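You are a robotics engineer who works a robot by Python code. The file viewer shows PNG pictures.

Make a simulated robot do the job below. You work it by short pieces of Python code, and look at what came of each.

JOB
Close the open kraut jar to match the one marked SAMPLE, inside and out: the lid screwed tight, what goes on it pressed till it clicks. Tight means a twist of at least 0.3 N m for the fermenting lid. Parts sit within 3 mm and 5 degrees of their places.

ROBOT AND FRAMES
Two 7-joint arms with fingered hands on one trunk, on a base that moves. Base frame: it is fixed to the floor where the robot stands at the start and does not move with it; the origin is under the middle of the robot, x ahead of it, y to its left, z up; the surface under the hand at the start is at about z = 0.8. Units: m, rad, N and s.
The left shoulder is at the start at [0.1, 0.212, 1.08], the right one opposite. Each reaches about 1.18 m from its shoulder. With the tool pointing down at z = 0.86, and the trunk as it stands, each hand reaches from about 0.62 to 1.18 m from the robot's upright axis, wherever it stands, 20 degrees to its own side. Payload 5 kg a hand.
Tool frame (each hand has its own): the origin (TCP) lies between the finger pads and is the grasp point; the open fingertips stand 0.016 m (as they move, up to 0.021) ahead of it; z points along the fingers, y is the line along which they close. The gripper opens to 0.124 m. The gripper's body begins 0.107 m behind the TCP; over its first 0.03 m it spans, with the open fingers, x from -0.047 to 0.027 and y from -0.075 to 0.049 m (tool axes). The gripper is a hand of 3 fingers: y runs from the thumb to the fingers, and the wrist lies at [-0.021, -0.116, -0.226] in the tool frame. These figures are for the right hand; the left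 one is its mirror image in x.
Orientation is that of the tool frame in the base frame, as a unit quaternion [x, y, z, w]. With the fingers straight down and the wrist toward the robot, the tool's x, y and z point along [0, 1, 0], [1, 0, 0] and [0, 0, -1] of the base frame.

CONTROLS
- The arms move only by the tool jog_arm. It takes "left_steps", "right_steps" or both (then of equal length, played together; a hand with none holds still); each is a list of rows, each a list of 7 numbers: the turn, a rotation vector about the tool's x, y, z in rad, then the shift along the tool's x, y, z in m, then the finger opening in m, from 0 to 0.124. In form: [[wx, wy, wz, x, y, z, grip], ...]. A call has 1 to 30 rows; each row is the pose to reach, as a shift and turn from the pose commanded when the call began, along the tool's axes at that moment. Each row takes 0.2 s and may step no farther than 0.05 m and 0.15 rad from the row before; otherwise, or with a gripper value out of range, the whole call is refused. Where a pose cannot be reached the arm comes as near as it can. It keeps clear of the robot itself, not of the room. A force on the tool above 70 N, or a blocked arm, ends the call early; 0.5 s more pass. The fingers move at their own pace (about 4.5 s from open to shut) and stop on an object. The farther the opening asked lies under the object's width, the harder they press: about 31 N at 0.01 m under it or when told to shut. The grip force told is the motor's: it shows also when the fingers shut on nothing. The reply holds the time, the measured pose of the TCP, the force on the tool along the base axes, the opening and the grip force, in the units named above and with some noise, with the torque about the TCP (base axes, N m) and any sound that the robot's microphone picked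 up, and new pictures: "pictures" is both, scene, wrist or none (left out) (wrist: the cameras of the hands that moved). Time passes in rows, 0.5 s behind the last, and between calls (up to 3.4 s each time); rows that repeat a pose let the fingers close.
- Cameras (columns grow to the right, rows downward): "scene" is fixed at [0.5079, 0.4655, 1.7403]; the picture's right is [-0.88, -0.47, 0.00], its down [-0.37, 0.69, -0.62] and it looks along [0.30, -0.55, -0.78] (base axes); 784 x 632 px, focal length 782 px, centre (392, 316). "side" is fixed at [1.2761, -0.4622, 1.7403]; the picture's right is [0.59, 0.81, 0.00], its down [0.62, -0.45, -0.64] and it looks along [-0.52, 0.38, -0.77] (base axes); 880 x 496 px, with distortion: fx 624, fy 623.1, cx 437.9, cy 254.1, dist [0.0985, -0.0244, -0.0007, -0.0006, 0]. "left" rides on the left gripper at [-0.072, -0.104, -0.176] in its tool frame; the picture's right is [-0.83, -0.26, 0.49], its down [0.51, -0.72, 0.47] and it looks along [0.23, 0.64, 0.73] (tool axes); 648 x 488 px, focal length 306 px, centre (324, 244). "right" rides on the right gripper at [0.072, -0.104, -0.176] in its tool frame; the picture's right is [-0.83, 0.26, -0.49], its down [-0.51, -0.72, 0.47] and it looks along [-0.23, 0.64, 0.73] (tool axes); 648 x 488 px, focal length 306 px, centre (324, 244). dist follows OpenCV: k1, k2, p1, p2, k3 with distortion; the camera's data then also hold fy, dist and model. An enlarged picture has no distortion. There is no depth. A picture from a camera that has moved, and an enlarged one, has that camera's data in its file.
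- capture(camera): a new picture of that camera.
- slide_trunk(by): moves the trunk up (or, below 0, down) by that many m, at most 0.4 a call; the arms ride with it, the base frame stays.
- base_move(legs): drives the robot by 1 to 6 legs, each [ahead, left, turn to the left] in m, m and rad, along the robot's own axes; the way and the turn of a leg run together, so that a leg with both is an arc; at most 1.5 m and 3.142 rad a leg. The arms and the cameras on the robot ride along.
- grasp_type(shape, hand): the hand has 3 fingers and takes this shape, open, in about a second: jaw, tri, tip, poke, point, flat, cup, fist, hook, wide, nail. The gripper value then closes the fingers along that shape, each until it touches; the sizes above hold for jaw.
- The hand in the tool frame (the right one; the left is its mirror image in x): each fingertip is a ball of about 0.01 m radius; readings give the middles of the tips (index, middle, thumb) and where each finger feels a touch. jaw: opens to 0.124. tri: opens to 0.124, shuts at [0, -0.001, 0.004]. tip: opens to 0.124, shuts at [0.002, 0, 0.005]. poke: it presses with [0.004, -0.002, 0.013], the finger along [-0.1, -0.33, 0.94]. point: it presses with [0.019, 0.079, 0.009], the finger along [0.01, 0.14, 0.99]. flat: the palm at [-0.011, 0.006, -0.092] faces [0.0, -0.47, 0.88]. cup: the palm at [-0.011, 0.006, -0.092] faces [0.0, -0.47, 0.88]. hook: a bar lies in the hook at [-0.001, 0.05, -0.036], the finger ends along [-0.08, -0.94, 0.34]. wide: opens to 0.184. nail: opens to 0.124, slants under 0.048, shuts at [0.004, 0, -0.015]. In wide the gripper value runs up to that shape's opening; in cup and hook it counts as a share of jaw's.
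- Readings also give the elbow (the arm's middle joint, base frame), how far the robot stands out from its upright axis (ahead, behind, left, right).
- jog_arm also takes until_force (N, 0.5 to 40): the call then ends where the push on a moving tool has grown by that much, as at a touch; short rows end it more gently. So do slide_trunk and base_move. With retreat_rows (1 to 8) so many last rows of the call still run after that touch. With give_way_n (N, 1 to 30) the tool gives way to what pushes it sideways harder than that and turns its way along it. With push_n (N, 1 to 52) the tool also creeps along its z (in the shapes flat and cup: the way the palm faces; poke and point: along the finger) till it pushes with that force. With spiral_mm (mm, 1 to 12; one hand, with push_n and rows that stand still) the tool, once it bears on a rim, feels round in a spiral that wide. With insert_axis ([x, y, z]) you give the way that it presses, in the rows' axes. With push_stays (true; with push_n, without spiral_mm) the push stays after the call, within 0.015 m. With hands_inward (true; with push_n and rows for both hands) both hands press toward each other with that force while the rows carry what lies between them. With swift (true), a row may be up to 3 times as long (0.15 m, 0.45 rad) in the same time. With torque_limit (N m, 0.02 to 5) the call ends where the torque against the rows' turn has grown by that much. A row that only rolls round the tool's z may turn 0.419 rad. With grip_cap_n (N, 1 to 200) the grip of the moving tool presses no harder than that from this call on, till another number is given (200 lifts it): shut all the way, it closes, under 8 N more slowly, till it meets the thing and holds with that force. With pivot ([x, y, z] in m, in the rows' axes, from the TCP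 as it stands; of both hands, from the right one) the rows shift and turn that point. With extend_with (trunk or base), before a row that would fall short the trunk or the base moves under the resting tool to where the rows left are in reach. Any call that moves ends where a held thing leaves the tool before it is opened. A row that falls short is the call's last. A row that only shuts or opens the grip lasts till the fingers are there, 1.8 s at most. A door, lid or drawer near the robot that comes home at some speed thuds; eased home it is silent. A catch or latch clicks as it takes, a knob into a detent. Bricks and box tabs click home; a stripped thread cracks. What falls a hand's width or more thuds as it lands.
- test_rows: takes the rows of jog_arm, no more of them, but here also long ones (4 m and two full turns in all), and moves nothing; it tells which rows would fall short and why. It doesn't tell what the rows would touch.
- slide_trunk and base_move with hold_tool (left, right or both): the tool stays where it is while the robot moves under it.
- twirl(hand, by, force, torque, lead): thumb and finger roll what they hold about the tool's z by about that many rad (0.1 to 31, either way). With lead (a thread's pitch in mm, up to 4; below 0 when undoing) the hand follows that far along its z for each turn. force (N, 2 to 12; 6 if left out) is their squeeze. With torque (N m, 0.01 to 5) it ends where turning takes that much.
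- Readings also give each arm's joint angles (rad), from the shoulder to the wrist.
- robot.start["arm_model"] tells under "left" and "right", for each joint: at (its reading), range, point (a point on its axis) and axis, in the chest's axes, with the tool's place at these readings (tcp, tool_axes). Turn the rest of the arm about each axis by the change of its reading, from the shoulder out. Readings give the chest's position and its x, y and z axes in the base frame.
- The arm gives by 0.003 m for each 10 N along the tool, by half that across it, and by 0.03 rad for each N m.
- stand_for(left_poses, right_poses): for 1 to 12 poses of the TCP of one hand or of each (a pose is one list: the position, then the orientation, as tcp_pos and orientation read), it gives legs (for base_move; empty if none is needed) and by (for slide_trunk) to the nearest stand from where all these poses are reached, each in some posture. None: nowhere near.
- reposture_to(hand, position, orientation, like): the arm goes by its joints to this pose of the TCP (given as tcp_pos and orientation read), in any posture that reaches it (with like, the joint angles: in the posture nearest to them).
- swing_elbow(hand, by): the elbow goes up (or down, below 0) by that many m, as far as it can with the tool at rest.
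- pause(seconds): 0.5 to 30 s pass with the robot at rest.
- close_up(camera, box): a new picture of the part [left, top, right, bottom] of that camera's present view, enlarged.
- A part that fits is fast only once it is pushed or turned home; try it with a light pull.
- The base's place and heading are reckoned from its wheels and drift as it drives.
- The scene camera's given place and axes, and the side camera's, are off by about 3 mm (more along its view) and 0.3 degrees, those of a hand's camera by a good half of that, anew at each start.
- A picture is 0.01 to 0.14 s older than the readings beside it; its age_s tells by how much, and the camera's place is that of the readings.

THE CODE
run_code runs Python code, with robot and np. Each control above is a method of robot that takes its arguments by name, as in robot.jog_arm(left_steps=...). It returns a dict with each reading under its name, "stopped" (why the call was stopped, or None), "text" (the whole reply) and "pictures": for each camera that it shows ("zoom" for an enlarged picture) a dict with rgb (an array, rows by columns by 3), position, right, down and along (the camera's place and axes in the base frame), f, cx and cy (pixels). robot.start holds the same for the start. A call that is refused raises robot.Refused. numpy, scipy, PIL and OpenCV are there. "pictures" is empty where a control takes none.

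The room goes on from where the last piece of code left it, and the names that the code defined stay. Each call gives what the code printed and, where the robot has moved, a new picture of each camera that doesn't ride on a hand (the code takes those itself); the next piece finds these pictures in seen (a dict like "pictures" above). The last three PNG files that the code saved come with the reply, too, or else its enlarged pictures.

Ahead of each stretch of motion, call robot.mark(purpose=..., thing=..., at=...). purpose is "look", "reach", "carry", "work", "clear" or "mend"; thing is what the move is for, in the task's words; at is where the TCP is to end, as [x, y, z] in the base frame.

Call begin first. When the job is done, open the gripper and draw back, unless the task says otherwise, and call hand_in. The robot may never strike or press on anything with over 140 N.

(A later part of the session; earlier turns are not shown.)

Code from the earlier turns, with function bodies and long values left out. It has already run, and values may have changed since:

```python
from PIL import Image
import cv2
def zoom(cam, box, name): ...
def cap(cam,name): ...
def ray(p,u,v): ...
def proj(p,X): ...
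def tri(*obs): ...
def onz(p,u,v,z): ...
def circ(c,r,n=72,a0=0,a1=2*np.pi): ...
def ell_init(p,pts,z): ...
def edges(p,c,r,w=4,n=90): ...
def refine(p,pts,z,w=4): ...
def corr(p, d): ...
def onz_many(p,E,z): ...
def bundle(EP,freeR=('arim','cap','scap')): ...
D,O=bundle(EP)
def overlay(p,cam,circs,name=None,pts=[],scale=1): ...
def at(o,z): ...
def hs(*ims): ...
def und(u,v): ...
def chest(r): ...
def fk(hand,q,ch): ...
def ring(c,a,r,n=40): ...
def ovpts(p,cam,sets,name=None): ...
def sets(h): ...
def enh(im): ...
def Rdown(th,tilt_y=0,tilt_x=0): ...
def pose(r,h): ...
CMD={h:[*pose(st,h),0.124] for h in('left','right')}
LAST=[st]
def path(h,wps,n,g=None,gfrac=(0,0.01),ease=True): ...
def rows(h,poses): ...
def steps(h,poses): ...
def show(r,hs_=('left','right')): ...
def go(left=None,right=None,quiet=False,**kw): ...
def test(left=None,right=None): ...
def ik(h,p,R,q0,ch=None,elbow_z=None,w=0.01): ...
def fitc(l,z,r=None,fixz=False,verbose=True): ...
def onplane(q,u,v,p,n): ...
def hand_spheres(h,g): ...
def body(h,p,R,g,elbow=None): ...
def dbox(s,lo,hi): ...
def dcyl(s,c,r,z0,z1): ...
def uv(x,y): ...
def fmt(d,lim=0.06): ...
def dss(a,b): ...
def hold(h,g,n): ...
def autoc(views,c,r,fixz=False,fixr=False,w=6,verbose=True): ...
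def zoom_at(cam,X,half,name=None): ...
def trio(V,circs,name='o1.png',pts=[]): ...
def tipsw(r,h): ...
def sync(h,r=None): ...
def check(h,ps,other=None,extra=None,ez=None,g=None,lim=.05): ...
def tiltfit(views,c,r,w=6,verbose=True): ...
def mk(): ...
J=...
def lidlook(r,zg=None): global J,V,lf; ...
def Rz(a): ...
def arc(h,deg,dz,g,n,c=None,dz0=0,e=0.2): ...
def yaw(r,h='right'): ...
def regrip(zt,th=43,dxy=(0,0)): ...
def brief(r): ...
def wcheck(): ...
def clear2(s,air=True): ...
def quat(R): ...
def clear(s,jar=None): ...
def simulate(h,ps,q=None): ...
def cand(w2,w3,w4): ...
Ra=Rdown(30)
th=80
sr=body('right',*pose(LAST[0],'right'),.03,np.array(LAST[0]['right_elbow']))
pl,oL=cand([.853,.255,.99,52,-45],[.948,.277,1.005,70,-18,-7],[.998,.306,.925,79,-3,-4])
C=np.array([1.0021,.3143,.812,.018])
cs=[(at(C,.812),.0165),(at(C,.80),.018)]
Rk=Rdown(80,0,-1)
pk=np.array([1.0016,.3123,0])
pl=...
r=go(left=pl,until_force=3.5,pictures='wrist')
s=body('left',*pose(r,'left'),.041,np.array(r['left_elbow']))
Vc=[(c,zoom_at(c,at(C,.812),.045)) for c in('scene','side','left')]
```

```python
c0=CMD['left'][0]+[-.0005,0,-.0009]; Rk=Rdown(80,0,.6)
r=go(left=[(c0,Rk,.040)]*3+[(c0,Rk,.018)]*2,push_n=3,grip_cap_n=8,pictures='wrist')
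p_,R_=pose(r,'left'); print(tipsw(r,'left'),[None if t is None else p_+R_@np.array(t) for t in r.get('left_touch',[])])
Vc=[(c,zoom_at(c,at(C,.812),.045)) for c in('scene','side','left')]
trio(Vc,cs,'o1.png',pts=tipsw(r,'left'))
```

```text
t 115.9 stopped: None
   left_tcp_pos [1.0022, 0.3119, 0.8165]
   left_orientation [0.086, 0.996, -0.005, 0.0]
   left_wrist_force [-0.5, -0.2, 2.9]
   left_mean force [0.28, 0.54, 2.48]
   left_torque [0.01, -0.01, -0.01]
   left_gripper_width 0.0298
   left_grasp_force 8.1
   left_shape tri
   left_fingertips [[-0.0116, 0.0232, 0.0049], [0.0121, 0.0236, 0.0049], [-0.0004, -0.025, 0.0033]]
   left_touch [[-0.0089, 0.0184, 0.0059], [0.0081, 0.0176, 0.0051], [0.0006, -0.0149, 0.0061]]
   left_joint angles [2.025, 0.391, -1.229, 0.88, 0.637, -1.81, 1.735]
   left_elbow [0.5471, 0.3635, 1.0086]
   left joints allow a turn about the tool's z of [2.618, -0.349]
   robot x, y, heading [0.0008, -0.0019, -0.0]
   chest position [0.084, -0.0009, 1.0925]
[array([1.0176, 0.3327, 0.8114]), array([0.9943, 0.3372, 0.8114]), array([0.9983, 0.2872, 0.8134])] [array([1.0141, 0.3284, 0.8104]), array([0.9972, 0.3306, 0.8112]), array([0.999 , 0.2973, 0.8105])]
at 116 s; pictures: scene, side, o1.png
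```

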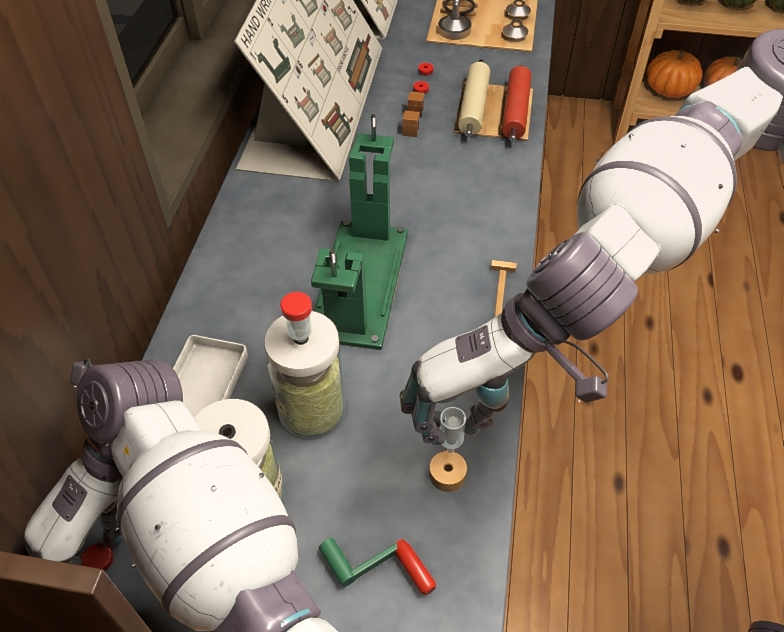

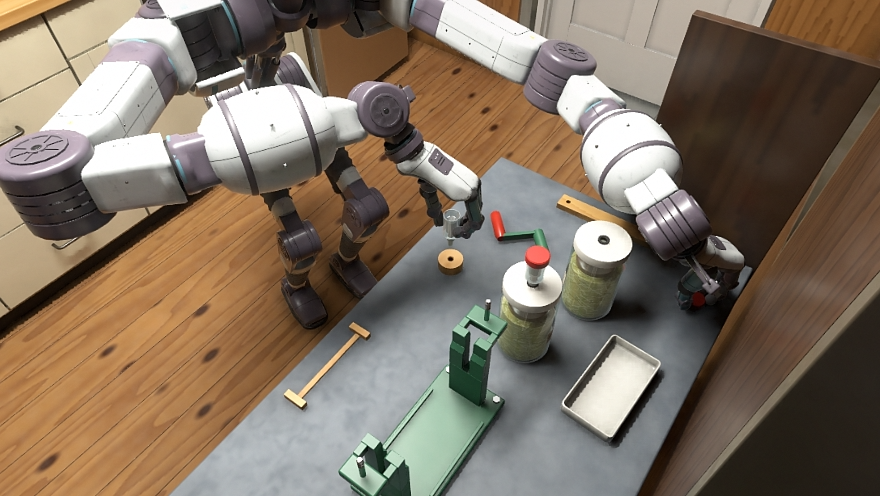

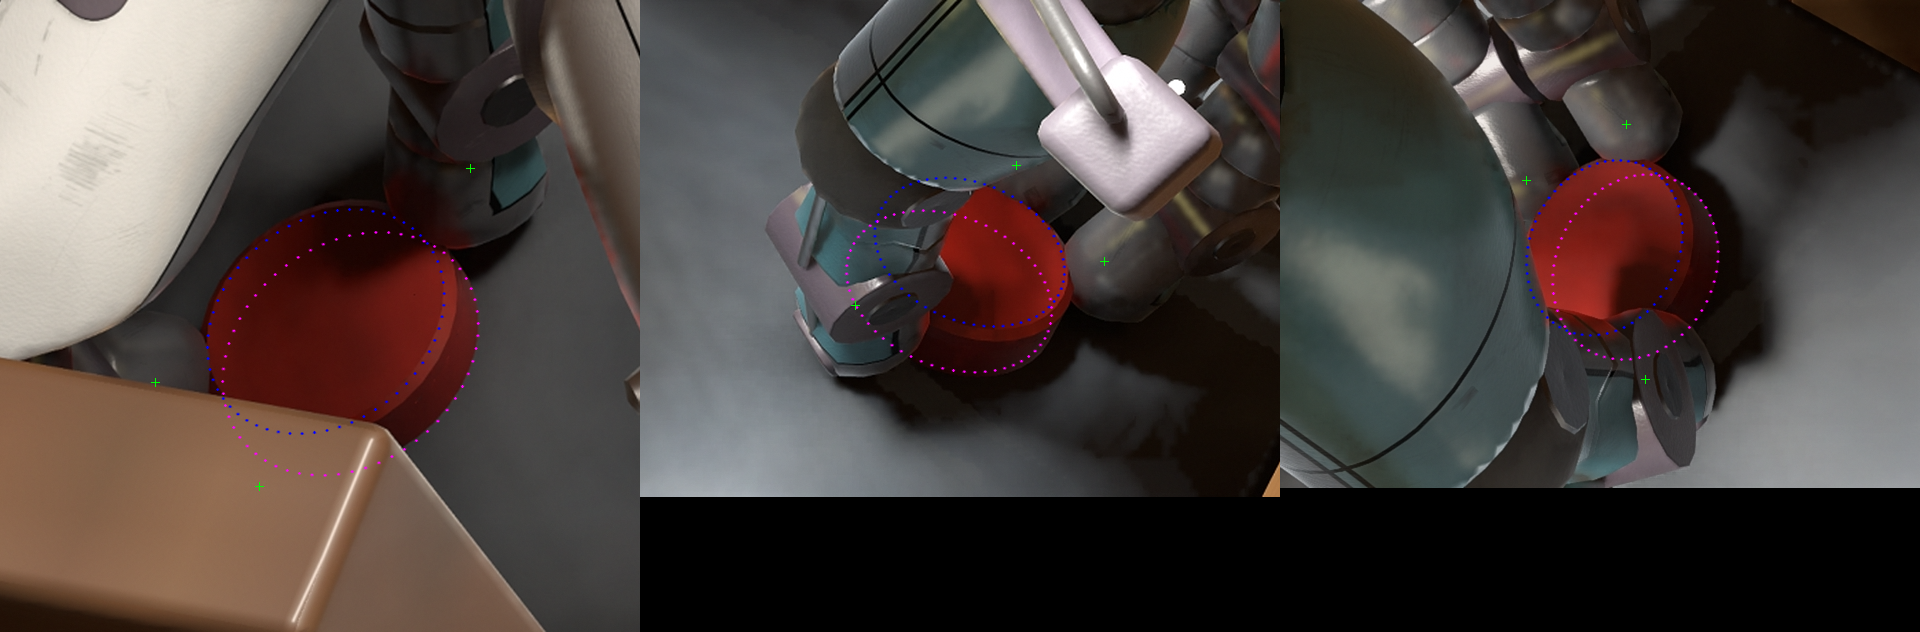

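```python
ct=R_.T@(np.array([1.0022,.3137,.812])-p_); print('cap top in tool',ct)
def lz(): return robot.close_up(camera='left',box=[255,255,405,368])['pictures']['zoom']
k0=lz()
def redmask(p):
    a=p['rgb'].astype(float); return (a[...,0]>2.2*a[...,1])&(a[...,0]>2.2*a[...,2])&(a[...,0]>25)
def redstat(p):
    m=redmask(p).astype(np.uint8); n,lab,stt,cen=cv2.connectedComponentsWithStats(cv2.morphologyEx(m,cv2.MORPH_OPEN,np.ones((7,7)))); i=1+stt[1:,4].argmax(); return stt[i],cen[i].round(1)
robot.mark(purpose='carry',thing='red cap of the airlock',at=[.80,.29,.90])
c0=CMD['left'][0]
r=go(left=[(c0+[0,0,d],Rk,.018) for d in(.002,.006,.011,.015)])
k1=lz(); print(redstat(k0),redstat(k1))
p_,R_=pose(r,'left'); g=p_+R_@ct
Vc=[(c,zoom_at(c,g,.045)) for c in('scene','side','left')]
trio(Vc,[(g,.0165),(g-[0,0,.012],.018)],'o1.png'); Image.fromarray(hs(k0['rgb'],k1['rgb'])).save('o2.png')
```

```text
cap top in tool [0.0003 0.0018 0.0045]
t 117.0 stopped: None
   left_tcp_pos [1.004, 0.3119, 0.8307]
   left_orientation [0.086, 0.996, -0.005, 0.0]
   left_wrist_force [0.2, -0.2, -0.3]
   left_torque [-0.04, 0.03, 0.0]
   left_gripper_width 0.0271
   left_grasp_force 8.7
   left_shape tri
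   left_fingertips [[-0.0116, 0.0232, 0.0049], [0.0131, 0.0245, 0.005], [0.0002, -0.0245, 0.0035]]
   left_touch [[-0.0075, 0.0157, 0.0047], [0.0084, 0.017, 0.0052], [0.0013, -0.0173, 0.0072]]
   left_joint angles [2.039, 0.391, -1.22, 0.881, 0.635, -1.826, 1.723]
   left_elbow [0.5504, 0.3631, 1.0162]
   left joints allow a turn about the tool's z of [2.618, -0.349]
   robot x, y, heading [0.0008, -0.0019, -0.0]
   chest position [0.0841, -0.0009, 1.0925]
(array([  214,   149,   213,   199, 31733], dtype=int32), array([318. , 247.3])) (array([  216,   154,   214,   187, 31355], dtype=int32), array([323.4, 247.7]))
at 117 s; pictures: scene, side, o1.png, o2.png
```

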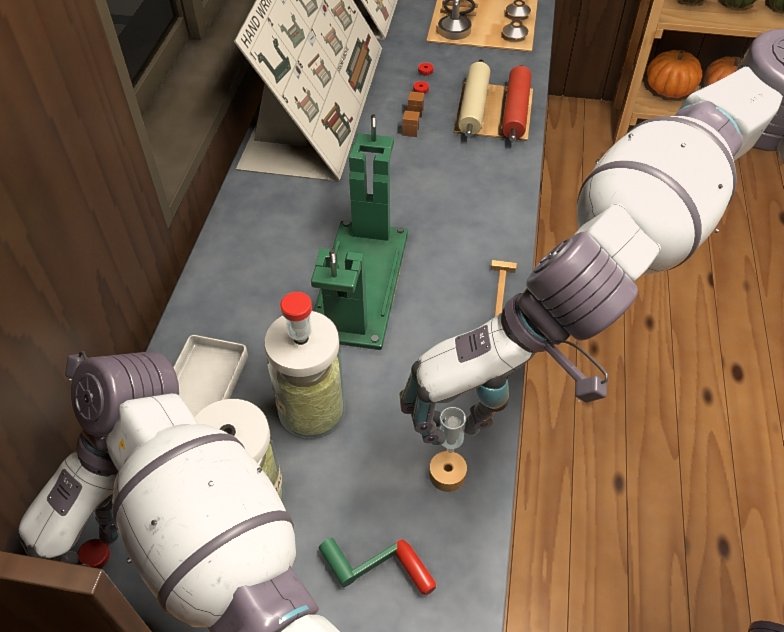

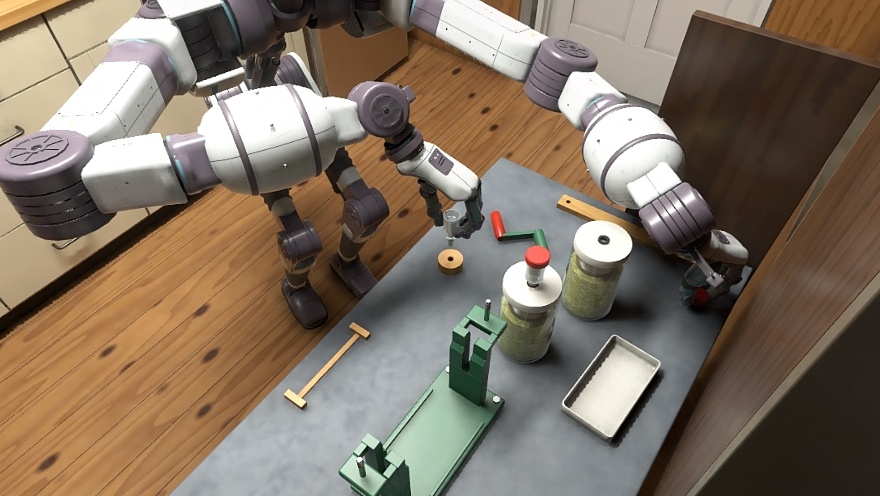

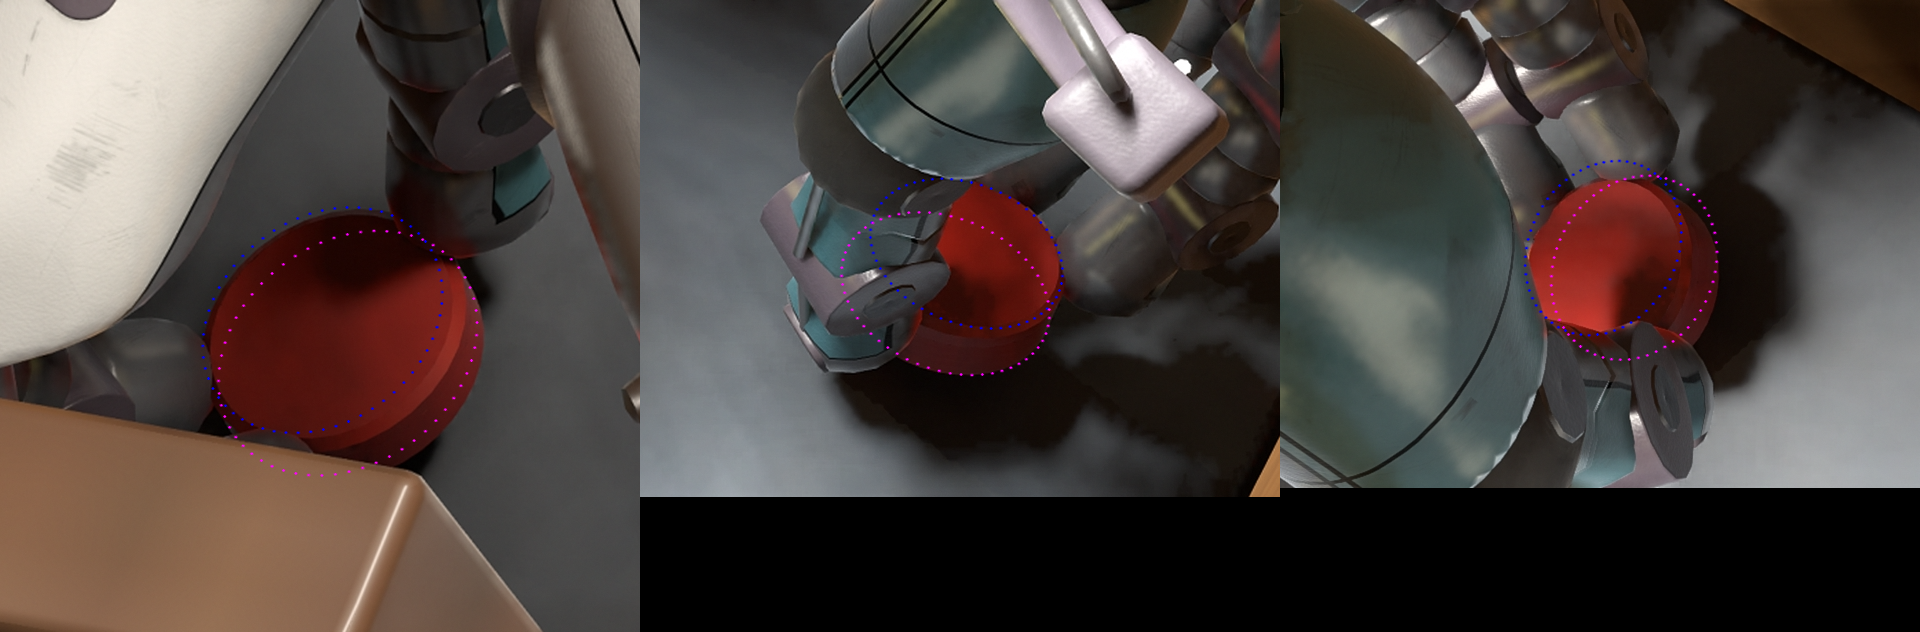

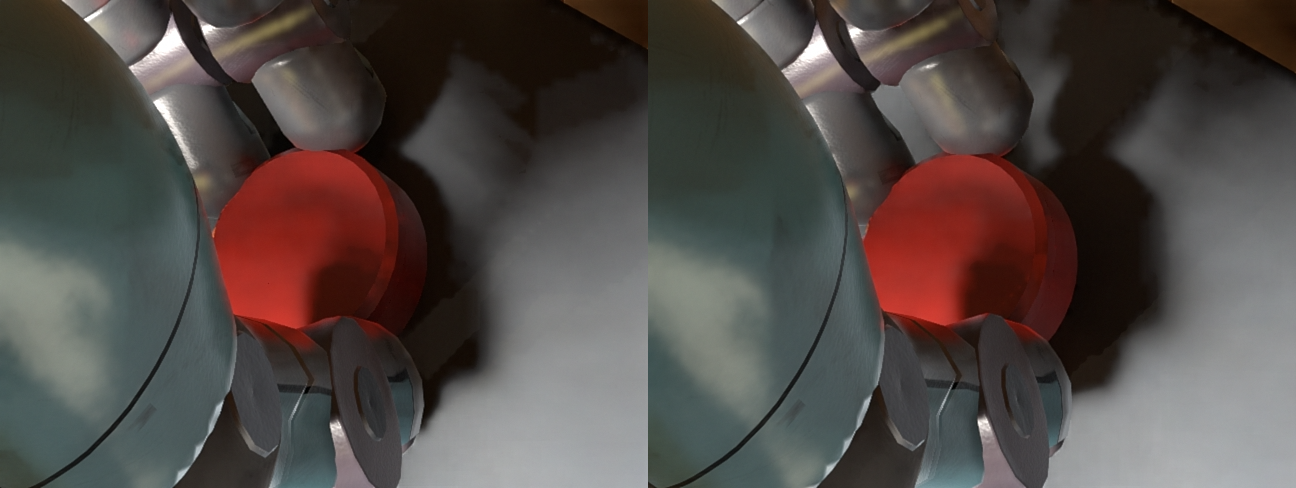

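```python
r=robot.pause(seconds=1.5); LAST[0]=r; show(r,['left'])
k2=lz(); print(redstat(k1),redstat(k2))
Image.fromarray(hs(k1['rgb'],k2['rgb'],np.clip(np.abs(k1['rgb'].astype(int)-k2['rgb'])*4,0,255).astype(np.uint8))).save('o2.png')
```

```text
t 118.5 stopped: None
   left_tcp_pos [1.0041, 0.3117, 0.8302]
   left_orientation [0.086, 0.996, -0.005, 0.0]
   left_wrist_force [-0.1, -0.5, -0.1]
   left_mean force [-0.02, 0.09, -0.1]
   left_torque [0.01, -0.01, 0.0]
   left_gripper_width 0.0271
   left_grasp_force 8.0
   left_shape tri
   left_fingertips [[-0.0116, 0.0232, 0.0049], [0.0131, 0.0245, 0.005], [0.0002, -0.0245, 0.0035]]
   left_touch [[-0.007, 0.0158, 0.005], [0.0088, 0.0178, 0.005], [0.0007, -0.0174, 0.007]]
   left_joint angles [2.039, 0.391, -1.22, 0.88, 0.635, -1.826, 1.723]
   left_elbow [0.5512, 0.3599, 1.0163]
   robot x, y, heading [0.0008, -0.0019, -0.0]
   chest position [0.0842, -0.0009, 1.0925]
(array([  216,   154,   214,   187, 31355], dtype=int32), array([323.4, 247.7])) (array([  216,   154,   214,   188, 31422], dtype=int32), array([323.4, 247.8]))
at 119 s; pictures: scene, side, o2.png
```

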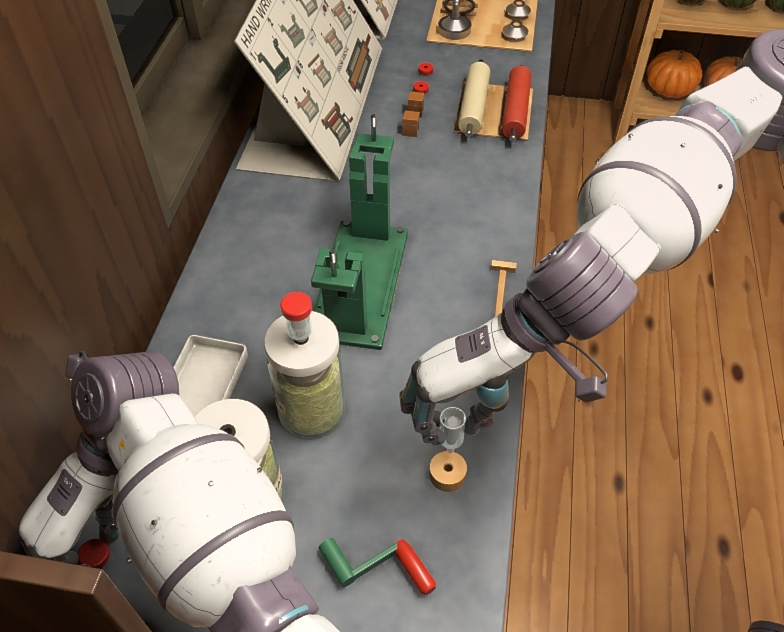

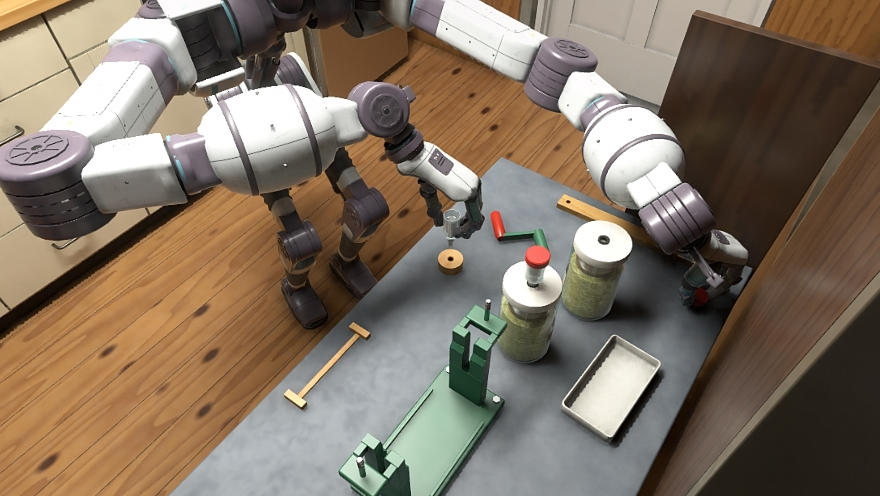

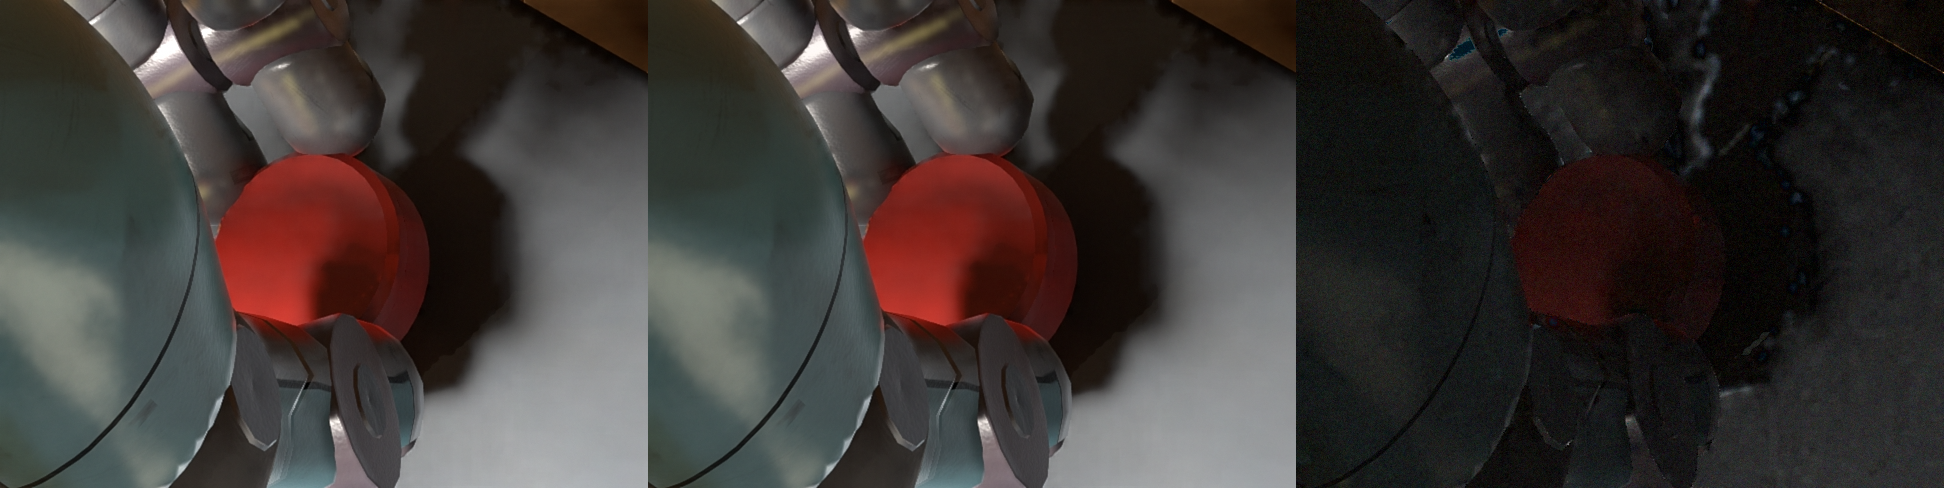

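```python
sync('left'); sync('right'); pL,RL,_=CMD['left']
pwait=np.array([.745,.275,.94])
pl=path('left',[(pL+[-.006,-.006,.07],Rdown(79,-2,-2)),(np.array([.945,.283,.985]),Rdown(68,-6,-6)),(np.array([.84,.265,.985]),Rdown(38,-3,-3)),(pwait,Rdown(0))],24)
o=simulate('left',pl); cl=[clear(x[3]) for x in o]
print(steps('left',pl),'q6',min(x[0][5] for x in o).round(2),'err',max(x[1] for x in o).round(4),o[-1][2])
for k in('panel','jar','wall'): print('   ',k,[int(1000*min(c[k],.099)) for c in cl])
sr=body('right',*pose(LAST[0],'right'),.03,np.array(LAST[0]['right_elbow'])); print('other',min(dss(x[3],sr) for x in o))
pR,RR,_=CMD['right']; at_tool=np.array([.0005,.0028,-.0067]); tip_tool=np.array([0,.0012,.063])
ph=at(J,.9703+.008)-Ra@tip_tool
pr=path('right',[(np.array([.72,.055,1.02]),Ra),(np.array([.82,.135,1.068]),Ra),(ph+[-.008,-.003,.018],Ra),(ph,Ra)],18)
o2=simulate('right',pr); print(steps('right',pr),'other',min(dss(x[3],o[-1][3]) for x in o2))
for k in('sample','jar'): print('   ',k,[int(1000*min(clear(np.r_[x[3],[[*(p+R@tip_tool+[0,0,.004]),.004]]])[k],.099)) for x,(p,R,g) in zip(o2,pr)])
test(left=pl)
```

```text
(np.float64(0.0328), 0.118) q6 -1.97 err 0.0 [0.3522 0.6165 1.0349]
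    panel [27, 27, 27, 27, 28, 28, 27, 30, 35, 38, 46, 59, 73, 80, 80, 79, 76, 74, 73, 72, 71, 71, 70, 70]
    jar [38, 44, 51, 60, 71, 82, 77, 69, 60, 50, 42, 40, 46, 57, 61, 65, 68, 72, 75, 77, 79, 81, 83, 85]
    wall [49, 50, 51, 53, 56, 61, 72, 89, 99, 99, 99, 99, 99, 99, 99, 99, 99, 99, 99, 99, 99, 99, 99, 99]
other 0.1547521385201592
(np.float64(0.0319), 0.001) other 0.10098005696984237
    sample [92, 91, 91, 92, 94, 94, 94, 93, 93, 96, 99, 99, 99, 99, 99, 99, 99, 99]
    jar [99, 99, 99, 99, 99, 99, 99, 99, 99, 78, 58, 43, 36, 33, 30, 26, 18, 10]
every row is in reach
left fingertips at the last pose, as now bent (base frame): [[0.767, 0.264, 0.935], [0.768, 0.289, 0.935], [0.719, 0.277, 0.937]]
at 119 s; pictures: scene, side
```

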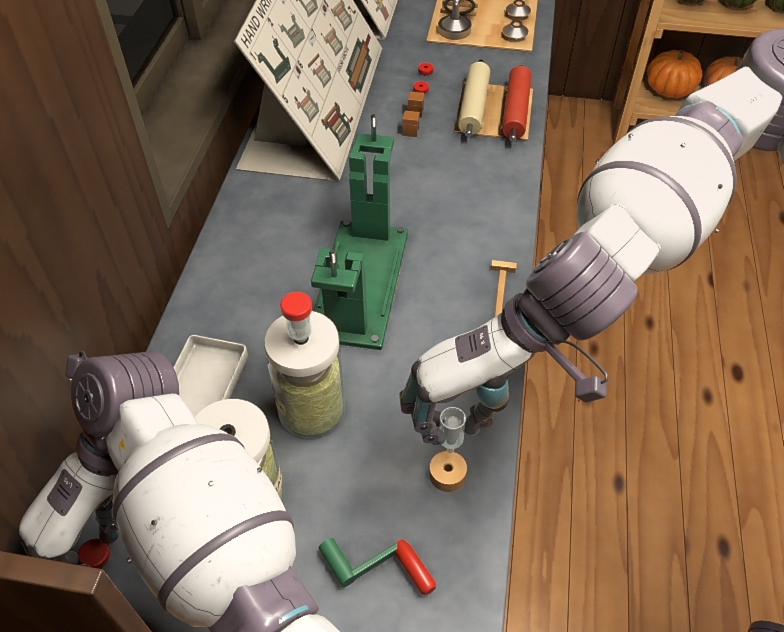

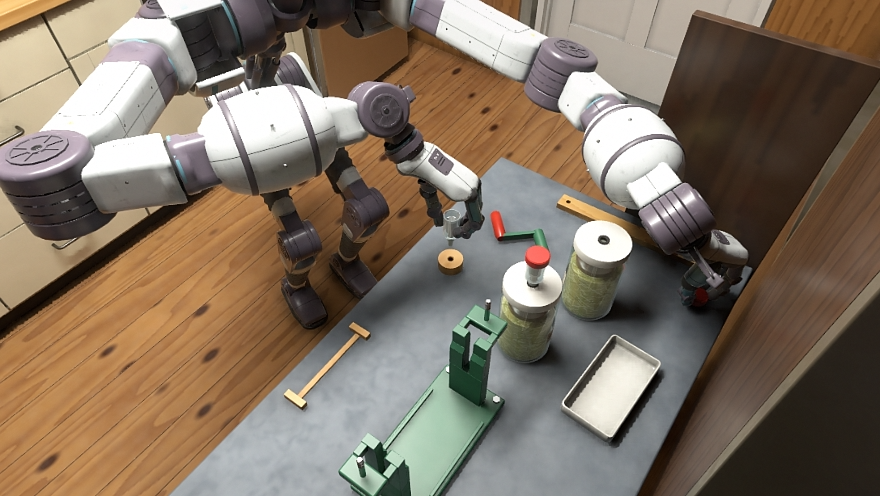

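```python
robot.mark(purpose='carry',thing='red cap of the airlock',at=pwait.tolist())
r=go(left=pl,quiet=True); brief(r); k3=lz(); print(redstat(k3))
V=[(c,zoom_at(c,at(J,.96),.07)) for c in('scene','side')]
lf=tiltfit(V,at(J,.9677),.0451,w=8); moved=np.linalg.norm(lf[:2]-J[:2]); J[:2]=lf[:2]
if not r['stopped'] and moved<.003:
    robot.mark(purpose='carry',thing='airlock that goes on the lid',at=ph.tolist())
    r=go(right=pr)
    p_,R_=pose(r,'right'); g=p_+R_@at_tool
    Va=[(c,zoom_at(c,at(J,1.01),.055)) for c in('scene','side','left','right')]
    An=autoc(Va[:2],g,.0095,w=8)
    cs=[(An[:3]+[0,0,.0115],.015),(An[:3]-[0,0,.05],.007),(An[:3]-[0,0,.07],.004),(at(J,.9703),.009)]
    trio(Va[:2],cs,'o1.png'); trio(Va[2:],cs,'o2.png')
```

```text
t 123.8 None yaw 30.0 []
   right [0.673, 0.0045, 0.9241] F [0.0, 0.2, -0.6] T [-0.02, 0.0, -0.02] w 0.019 22.2 elbow [0.4754, -0.5002, 1.1474]
   left [0.7436, 0.2768, 0.9407] F [-0.8, -0.6, -0.3] T [0.02, -0.01, 0.02] w 0.0285 7.6 elbow [0.351, 0.6162, 1.0345]
(array([  213,   151,   216,   186, 30820], dtype=int32), array([321.7, 246.7]))
scene [0.8862 0.1582 0.9677] 0.0451 81
side [0.8861 0.1584 0.9677] 0.0451 85
centre [0.8862 0.1583 0.9678] lean deg [ 0.1 -0. ] rms 6e-05
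t 127.8 stopped: None
   right_tcp_pos [0.8838, 0.1579, 1.0423]
   right_orientation [0.5, 0.866, 0.002, 0.0]
   right_wrist_force [-0.1, 0.6, 0.4]
   right_torque [0.0, 0.0, -0.01]
   right_gripper_width 0.0189
   right_grasp_force 21.7
   right_shape tri
   right_fingertips [[0.013, 0.0192, 0.0053], [-0.0118, 0.0178, 0.0055], [0.0002, -0.0207, 0.0046]]
   right_touch [[0.01, 0.0127, 0.0051], [-0.0086, 0.0135, 0.005], [-0.0002, -0.0141, 0.0039]]
   right_joint angles [2.438, 0.234, -1.525, 1.3, -1.733, 1.176, -2.536]
   right_elbow [0.5613, -0.2916, 1.1921]
   right joints allow a turn about the tool's z of [1.92, -0.349]
   robot x, y, heading [0.0008, -0.0019, -0.0]
   chest position [0.0845, -0.0002, 1.0934]
scene [0.8865 0.16   1.049 ] 0.0094 66
side [0.8868 0.1598 1.049 ] 0.0095 56
joint [0.8866 0.1599 1.0488 0.0095] rms 7e-05
at 128 s; pictures: scene, side, o1.png, o2.png
```

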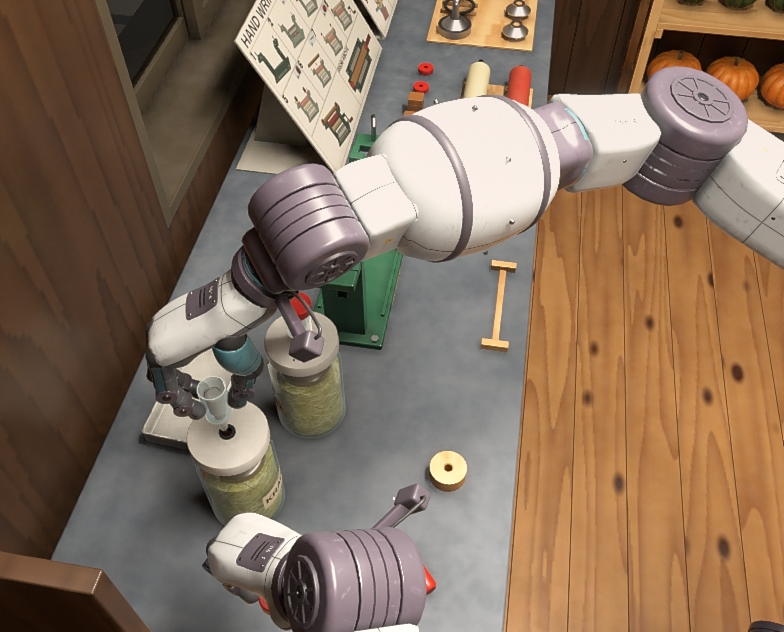

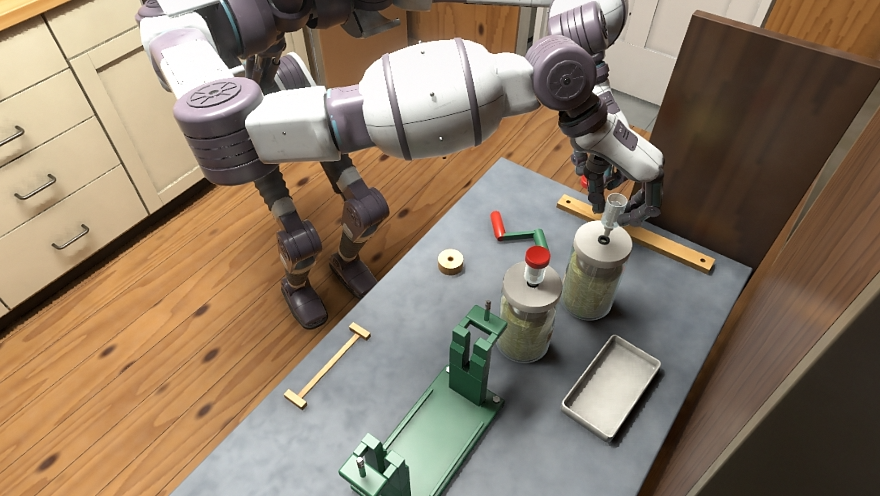

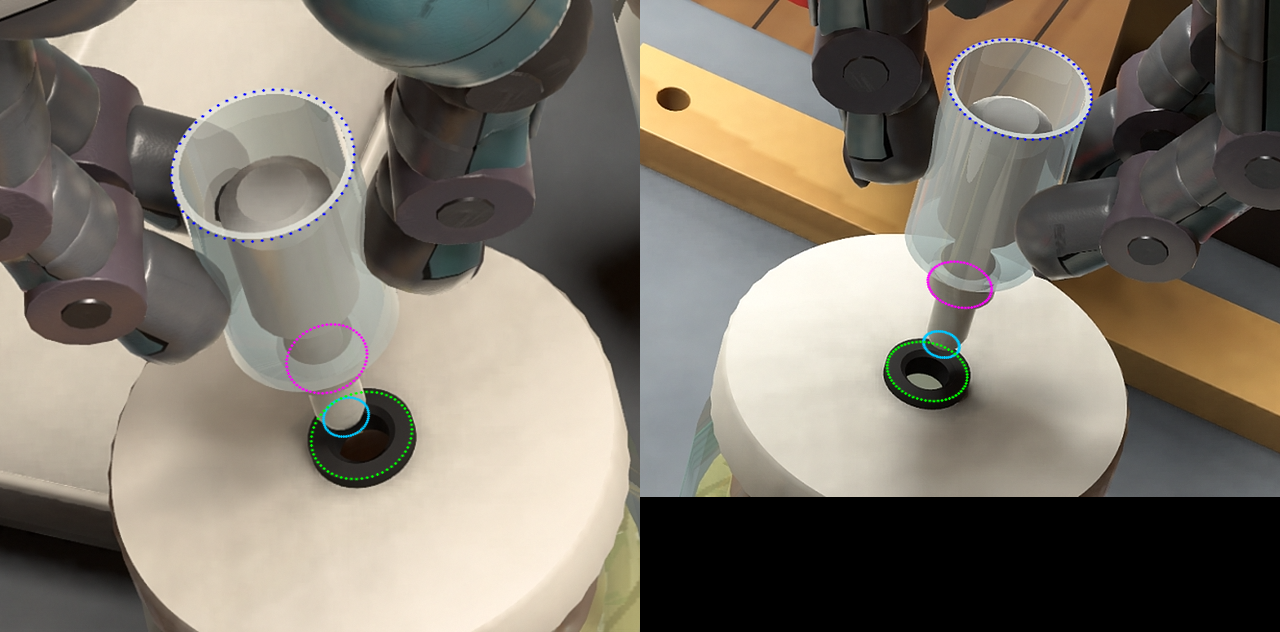

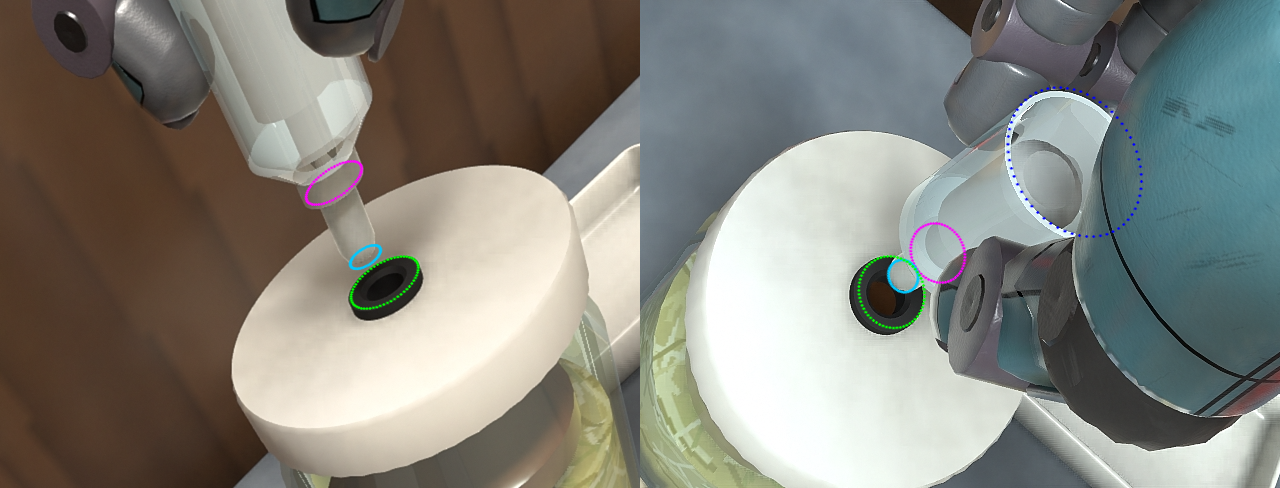

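```python
Vt=[(c,zoom_at(c,at(J,.98),.03)) for c in('scene','side','left')]
def cropup(V,cs,X,half=.022,name='o1.png',pts=[]):
    ims=[]
    for c,p in V:
        q=corr(p,D[c]); u=proj(q,X)[0]; hp=half*p['f']/((X-q['position'])@q['along']); s=310/hp
        im=overlay(p,c,cs,scale=s,pts=pts); im=np.pad(im,((400,400),(400,400),(0,0))); a=(u*s).round().astype(int)+400
        ims.append(im[a[1]-310:a[1]+310,a[0]-310:a[0]+310])
    Image.fromarray(hs(*ims)).save(name)
tipg=An[:3]-[0,0,.07]
cropup(Vt,[(tipg,.0033),(tipg+[0,0,.004],.0047),(at(J,.9703),.0095),(at(J,.9685),.005)],at(J,.98))
```

```text
at 128 s; pictures: o1.png
```

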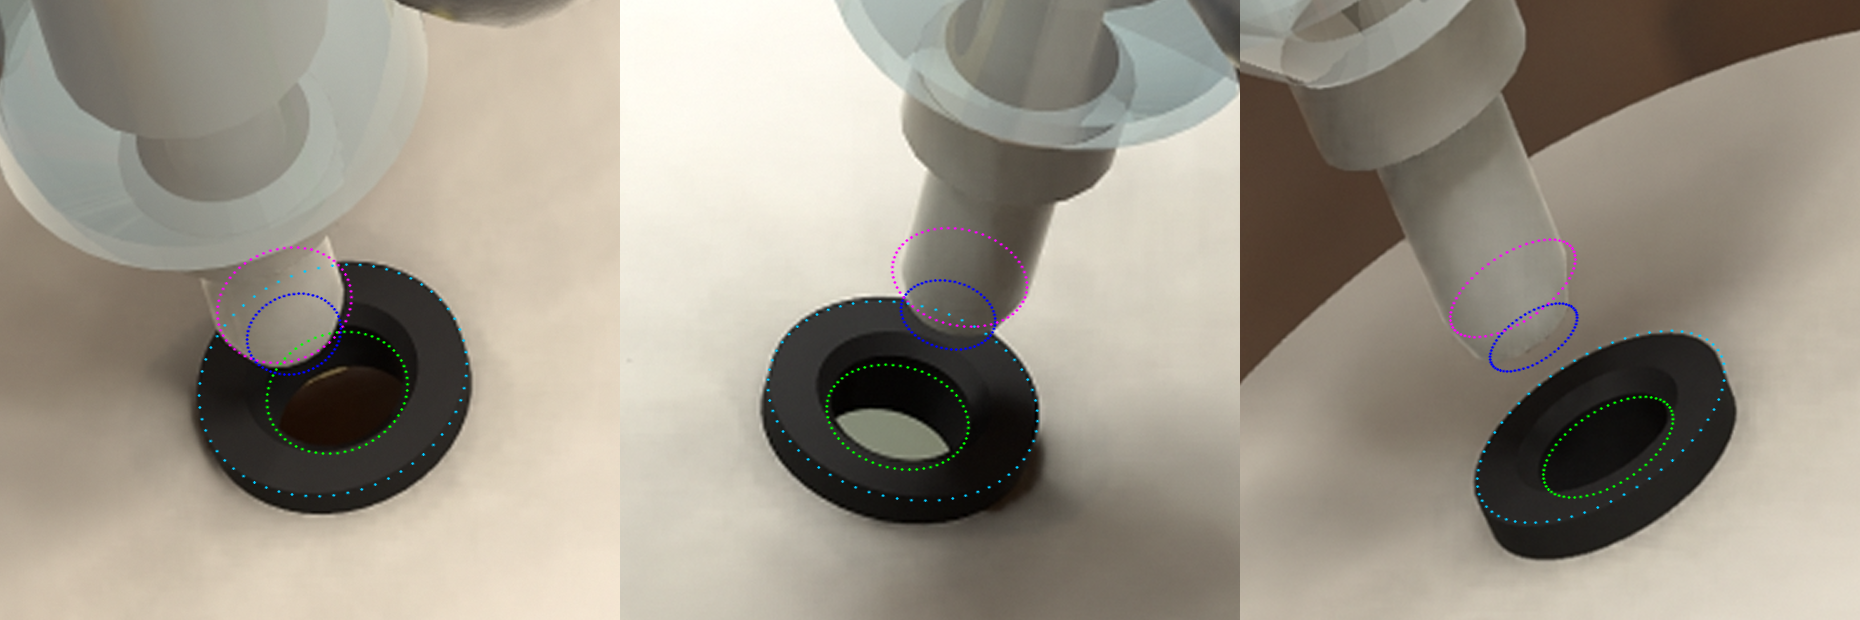

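```python
c0,Rc=CMD['right'][0].copy(),CMD['right'][1]; dxy=np.array([-.0009,-.002,0])
pr=[(c0+dxy-[0,0,d],Rc,.012) for d in [.001,.003,.006,.008,.010,.012,.014,.016,.018,.020,.022,.024,.026,.028,.0295,.031]]
r=go(right=pr,until_force=6)
def airlook(r):
    global An,Va
    p_,R_=pose(r,'right'); g=p_+R_@at_tool
    Va=[(c,zoom_at(c,at(J,1.0),.055)) for c in('scene','side','left')]
    An=autoc(Va[:2],g,.0095,w=8)
    cropup(Va,[(at(J,1.0318),.015),(at(J,.9703),.0072),(at(J,.9677),.0451)],at(J,.995),half=.05)
airlook(r)
```

```text
t 131.9 stopped: stopped in row 16 (right hand): the force on the tool changed by as much as was asked; the commanded pose now lies on the row's line, as far along as the tool got
   right_tcp_pos [0.883, 0.1564, 1.0143]
   right_orientation [0.499, 0.867, 0.003, 0.002]
   right_wrist_force [3.2, 1.8, 1.1]
   right_torque [-0.01, -0.06, -0.02]
   right_gripper_width 0.0191
   right_grasp_force 21.8
   right_shape tri
   right_fingertips [[0.013, 0.0192, 0.0053], [-0.0118, 0.0178, 0.0055], [-0.0001, -0.0209, 0.0031]]
   right_touch [[0.0101, 0.0129, 0.0046], [-0.0085, 0.0135, 0.005], [0.0003, -0.013, 0.0029]]
   right_joint angles [2.41, 0.25, -1.539, 1.335, -1.768, 1.148, -2.508]
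   right_elbow [0.5627, -0.2973, 1.1797]
   right joints allow a turn about the tool's z of [2.094, -0.349]
   robot x, y, heading [0.0008, -0.0019, -0.0]
   chest position [0.0845, -0.0001, 1.0934]
   heard snap
   stopped in row 16 (right hand) the force on the tool changed by as much as was asked; the commanded pose now lies on the row's line, as far along as the tool got
scene [0.8855 0.1581 1.021 ] 0.0095 61
side [0.8854 0.158  1.021 ] 0.0094 48
joint [0.8855 0.1581 1.021  0.0094] rms 6e-05
at 132 s; pictures: scene, side, o1.png
```

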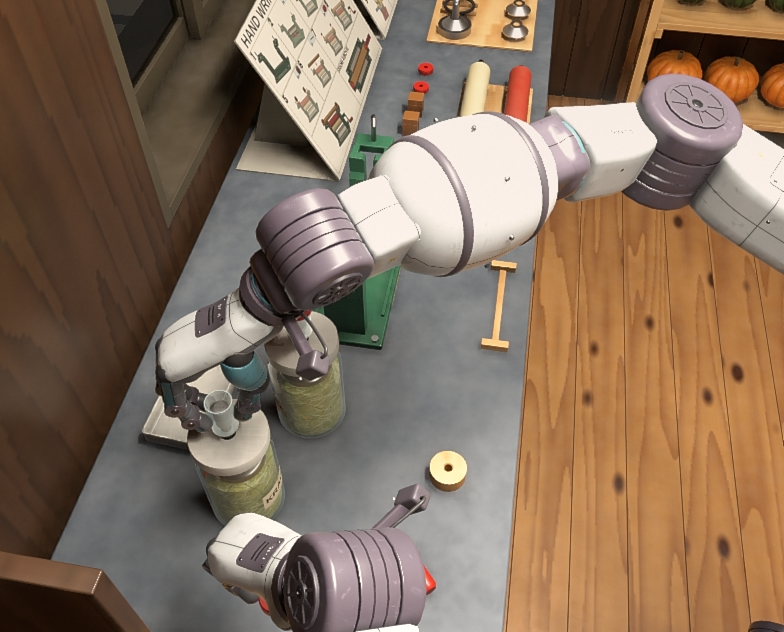

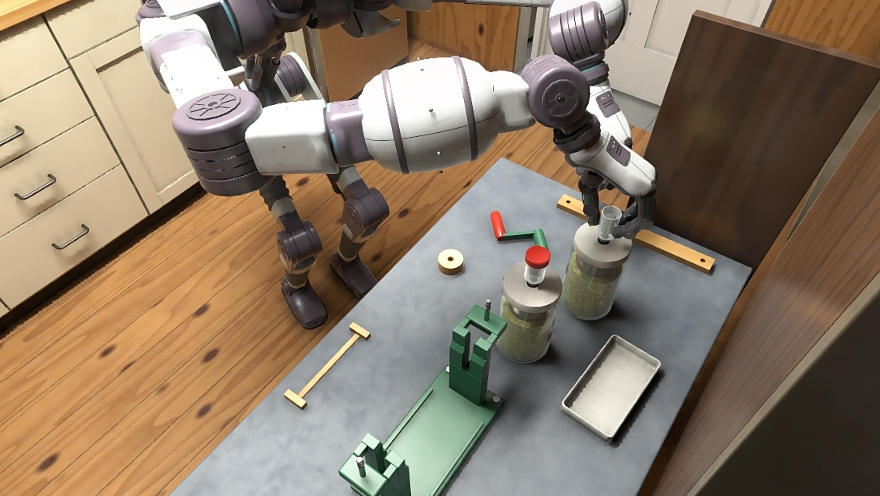

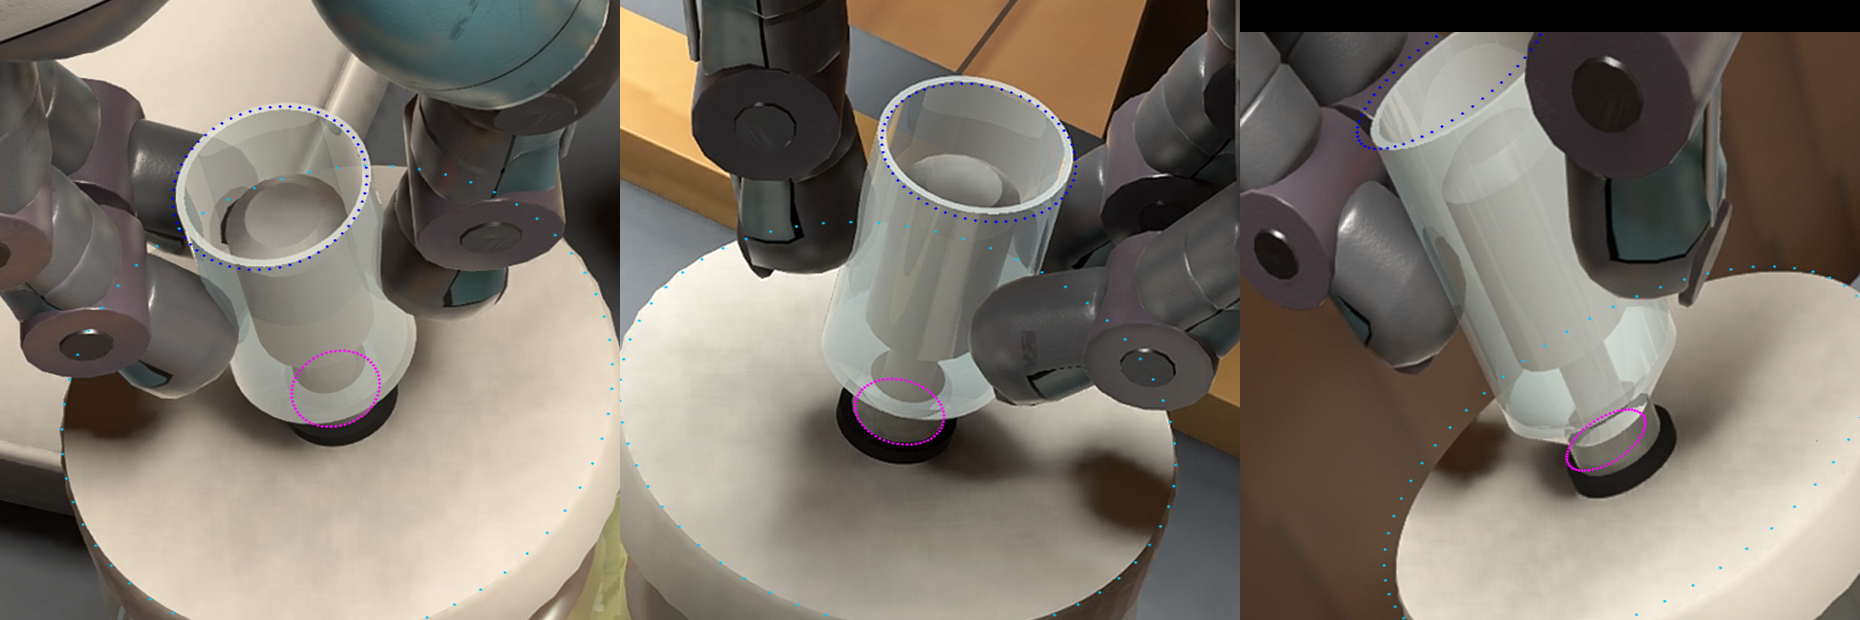

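```python
c0,Rc=CMD['right'][0].copy(),CMD['right'][1]; dxy=np.array([.0008,.0004,0])
robot.mark(purpose='work',thing='airlock that goes on the lid',at=(c0+dxy).tolist())
pr=[(c0+dxy+[0,0,d],Rc,.012) for d in [.0004,.001,.0016,.0016,.0016]]
r=go(right=pr); airlook(r)
lf=tiltfit(Va[:2],at(J,.9677),.0451,w=8)
```

```text
t 132.9 stopped: None
   right_tcp_pos [0.8845, 0.1576, 1.0141]
   right_orientation [0.499, 0.867, 0.001, 0.0]
   right_wrist_force [1.7, 0.0, -4.2]
   right_mean force [0.82, 0.2, -3.0]
   right_torque [-0.02, -0.04, -0.01]
   right_gripper_width 0.019
   right_grasp_force 22.1
   right_shape tri
   right_fingertips [[0.013, 0.0192, 0.0053], [-0.0118, 0.0178, 0.0055], [-0.0005, -0.0207, 0.004]]
   right_touch [[0.0097, 0.0128, 0.0051], [-0.0079, 0.0124, 0.0048], [0.0006, -0.013, 0.0047]]
   right_joint angles [2.41, 0.244, -1.539, 1.325, -1.758, 1.157, -2.519]
   right_elbow [0.5633, -0.2917, 1.1783]
   right joints allow a turn about the tool's z of [2.094, -0.349]
   robot x, y, heading [0.0008, -0.0019, -0.0]
   chest position [0.0848, -0.0001, 1.0933]
scene [0.887  0.1589 1.0208] 0.0092 33
side [0.8861 0.1583 1.0208] 0.0095 47
joint [0.8865 0.1585 1.021  0.0094] rms 0.00034
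scene [0.8862 0.1582 0.9677] 0.0451 38
side [0.886  0.1584 0.9677] 0.0452 50
centre [0.8861 0.1583 0.9678] lean deg [ 0.1 -0.1] rms 8e-05
at 133 s; pictures: scene, side, o1.png
```

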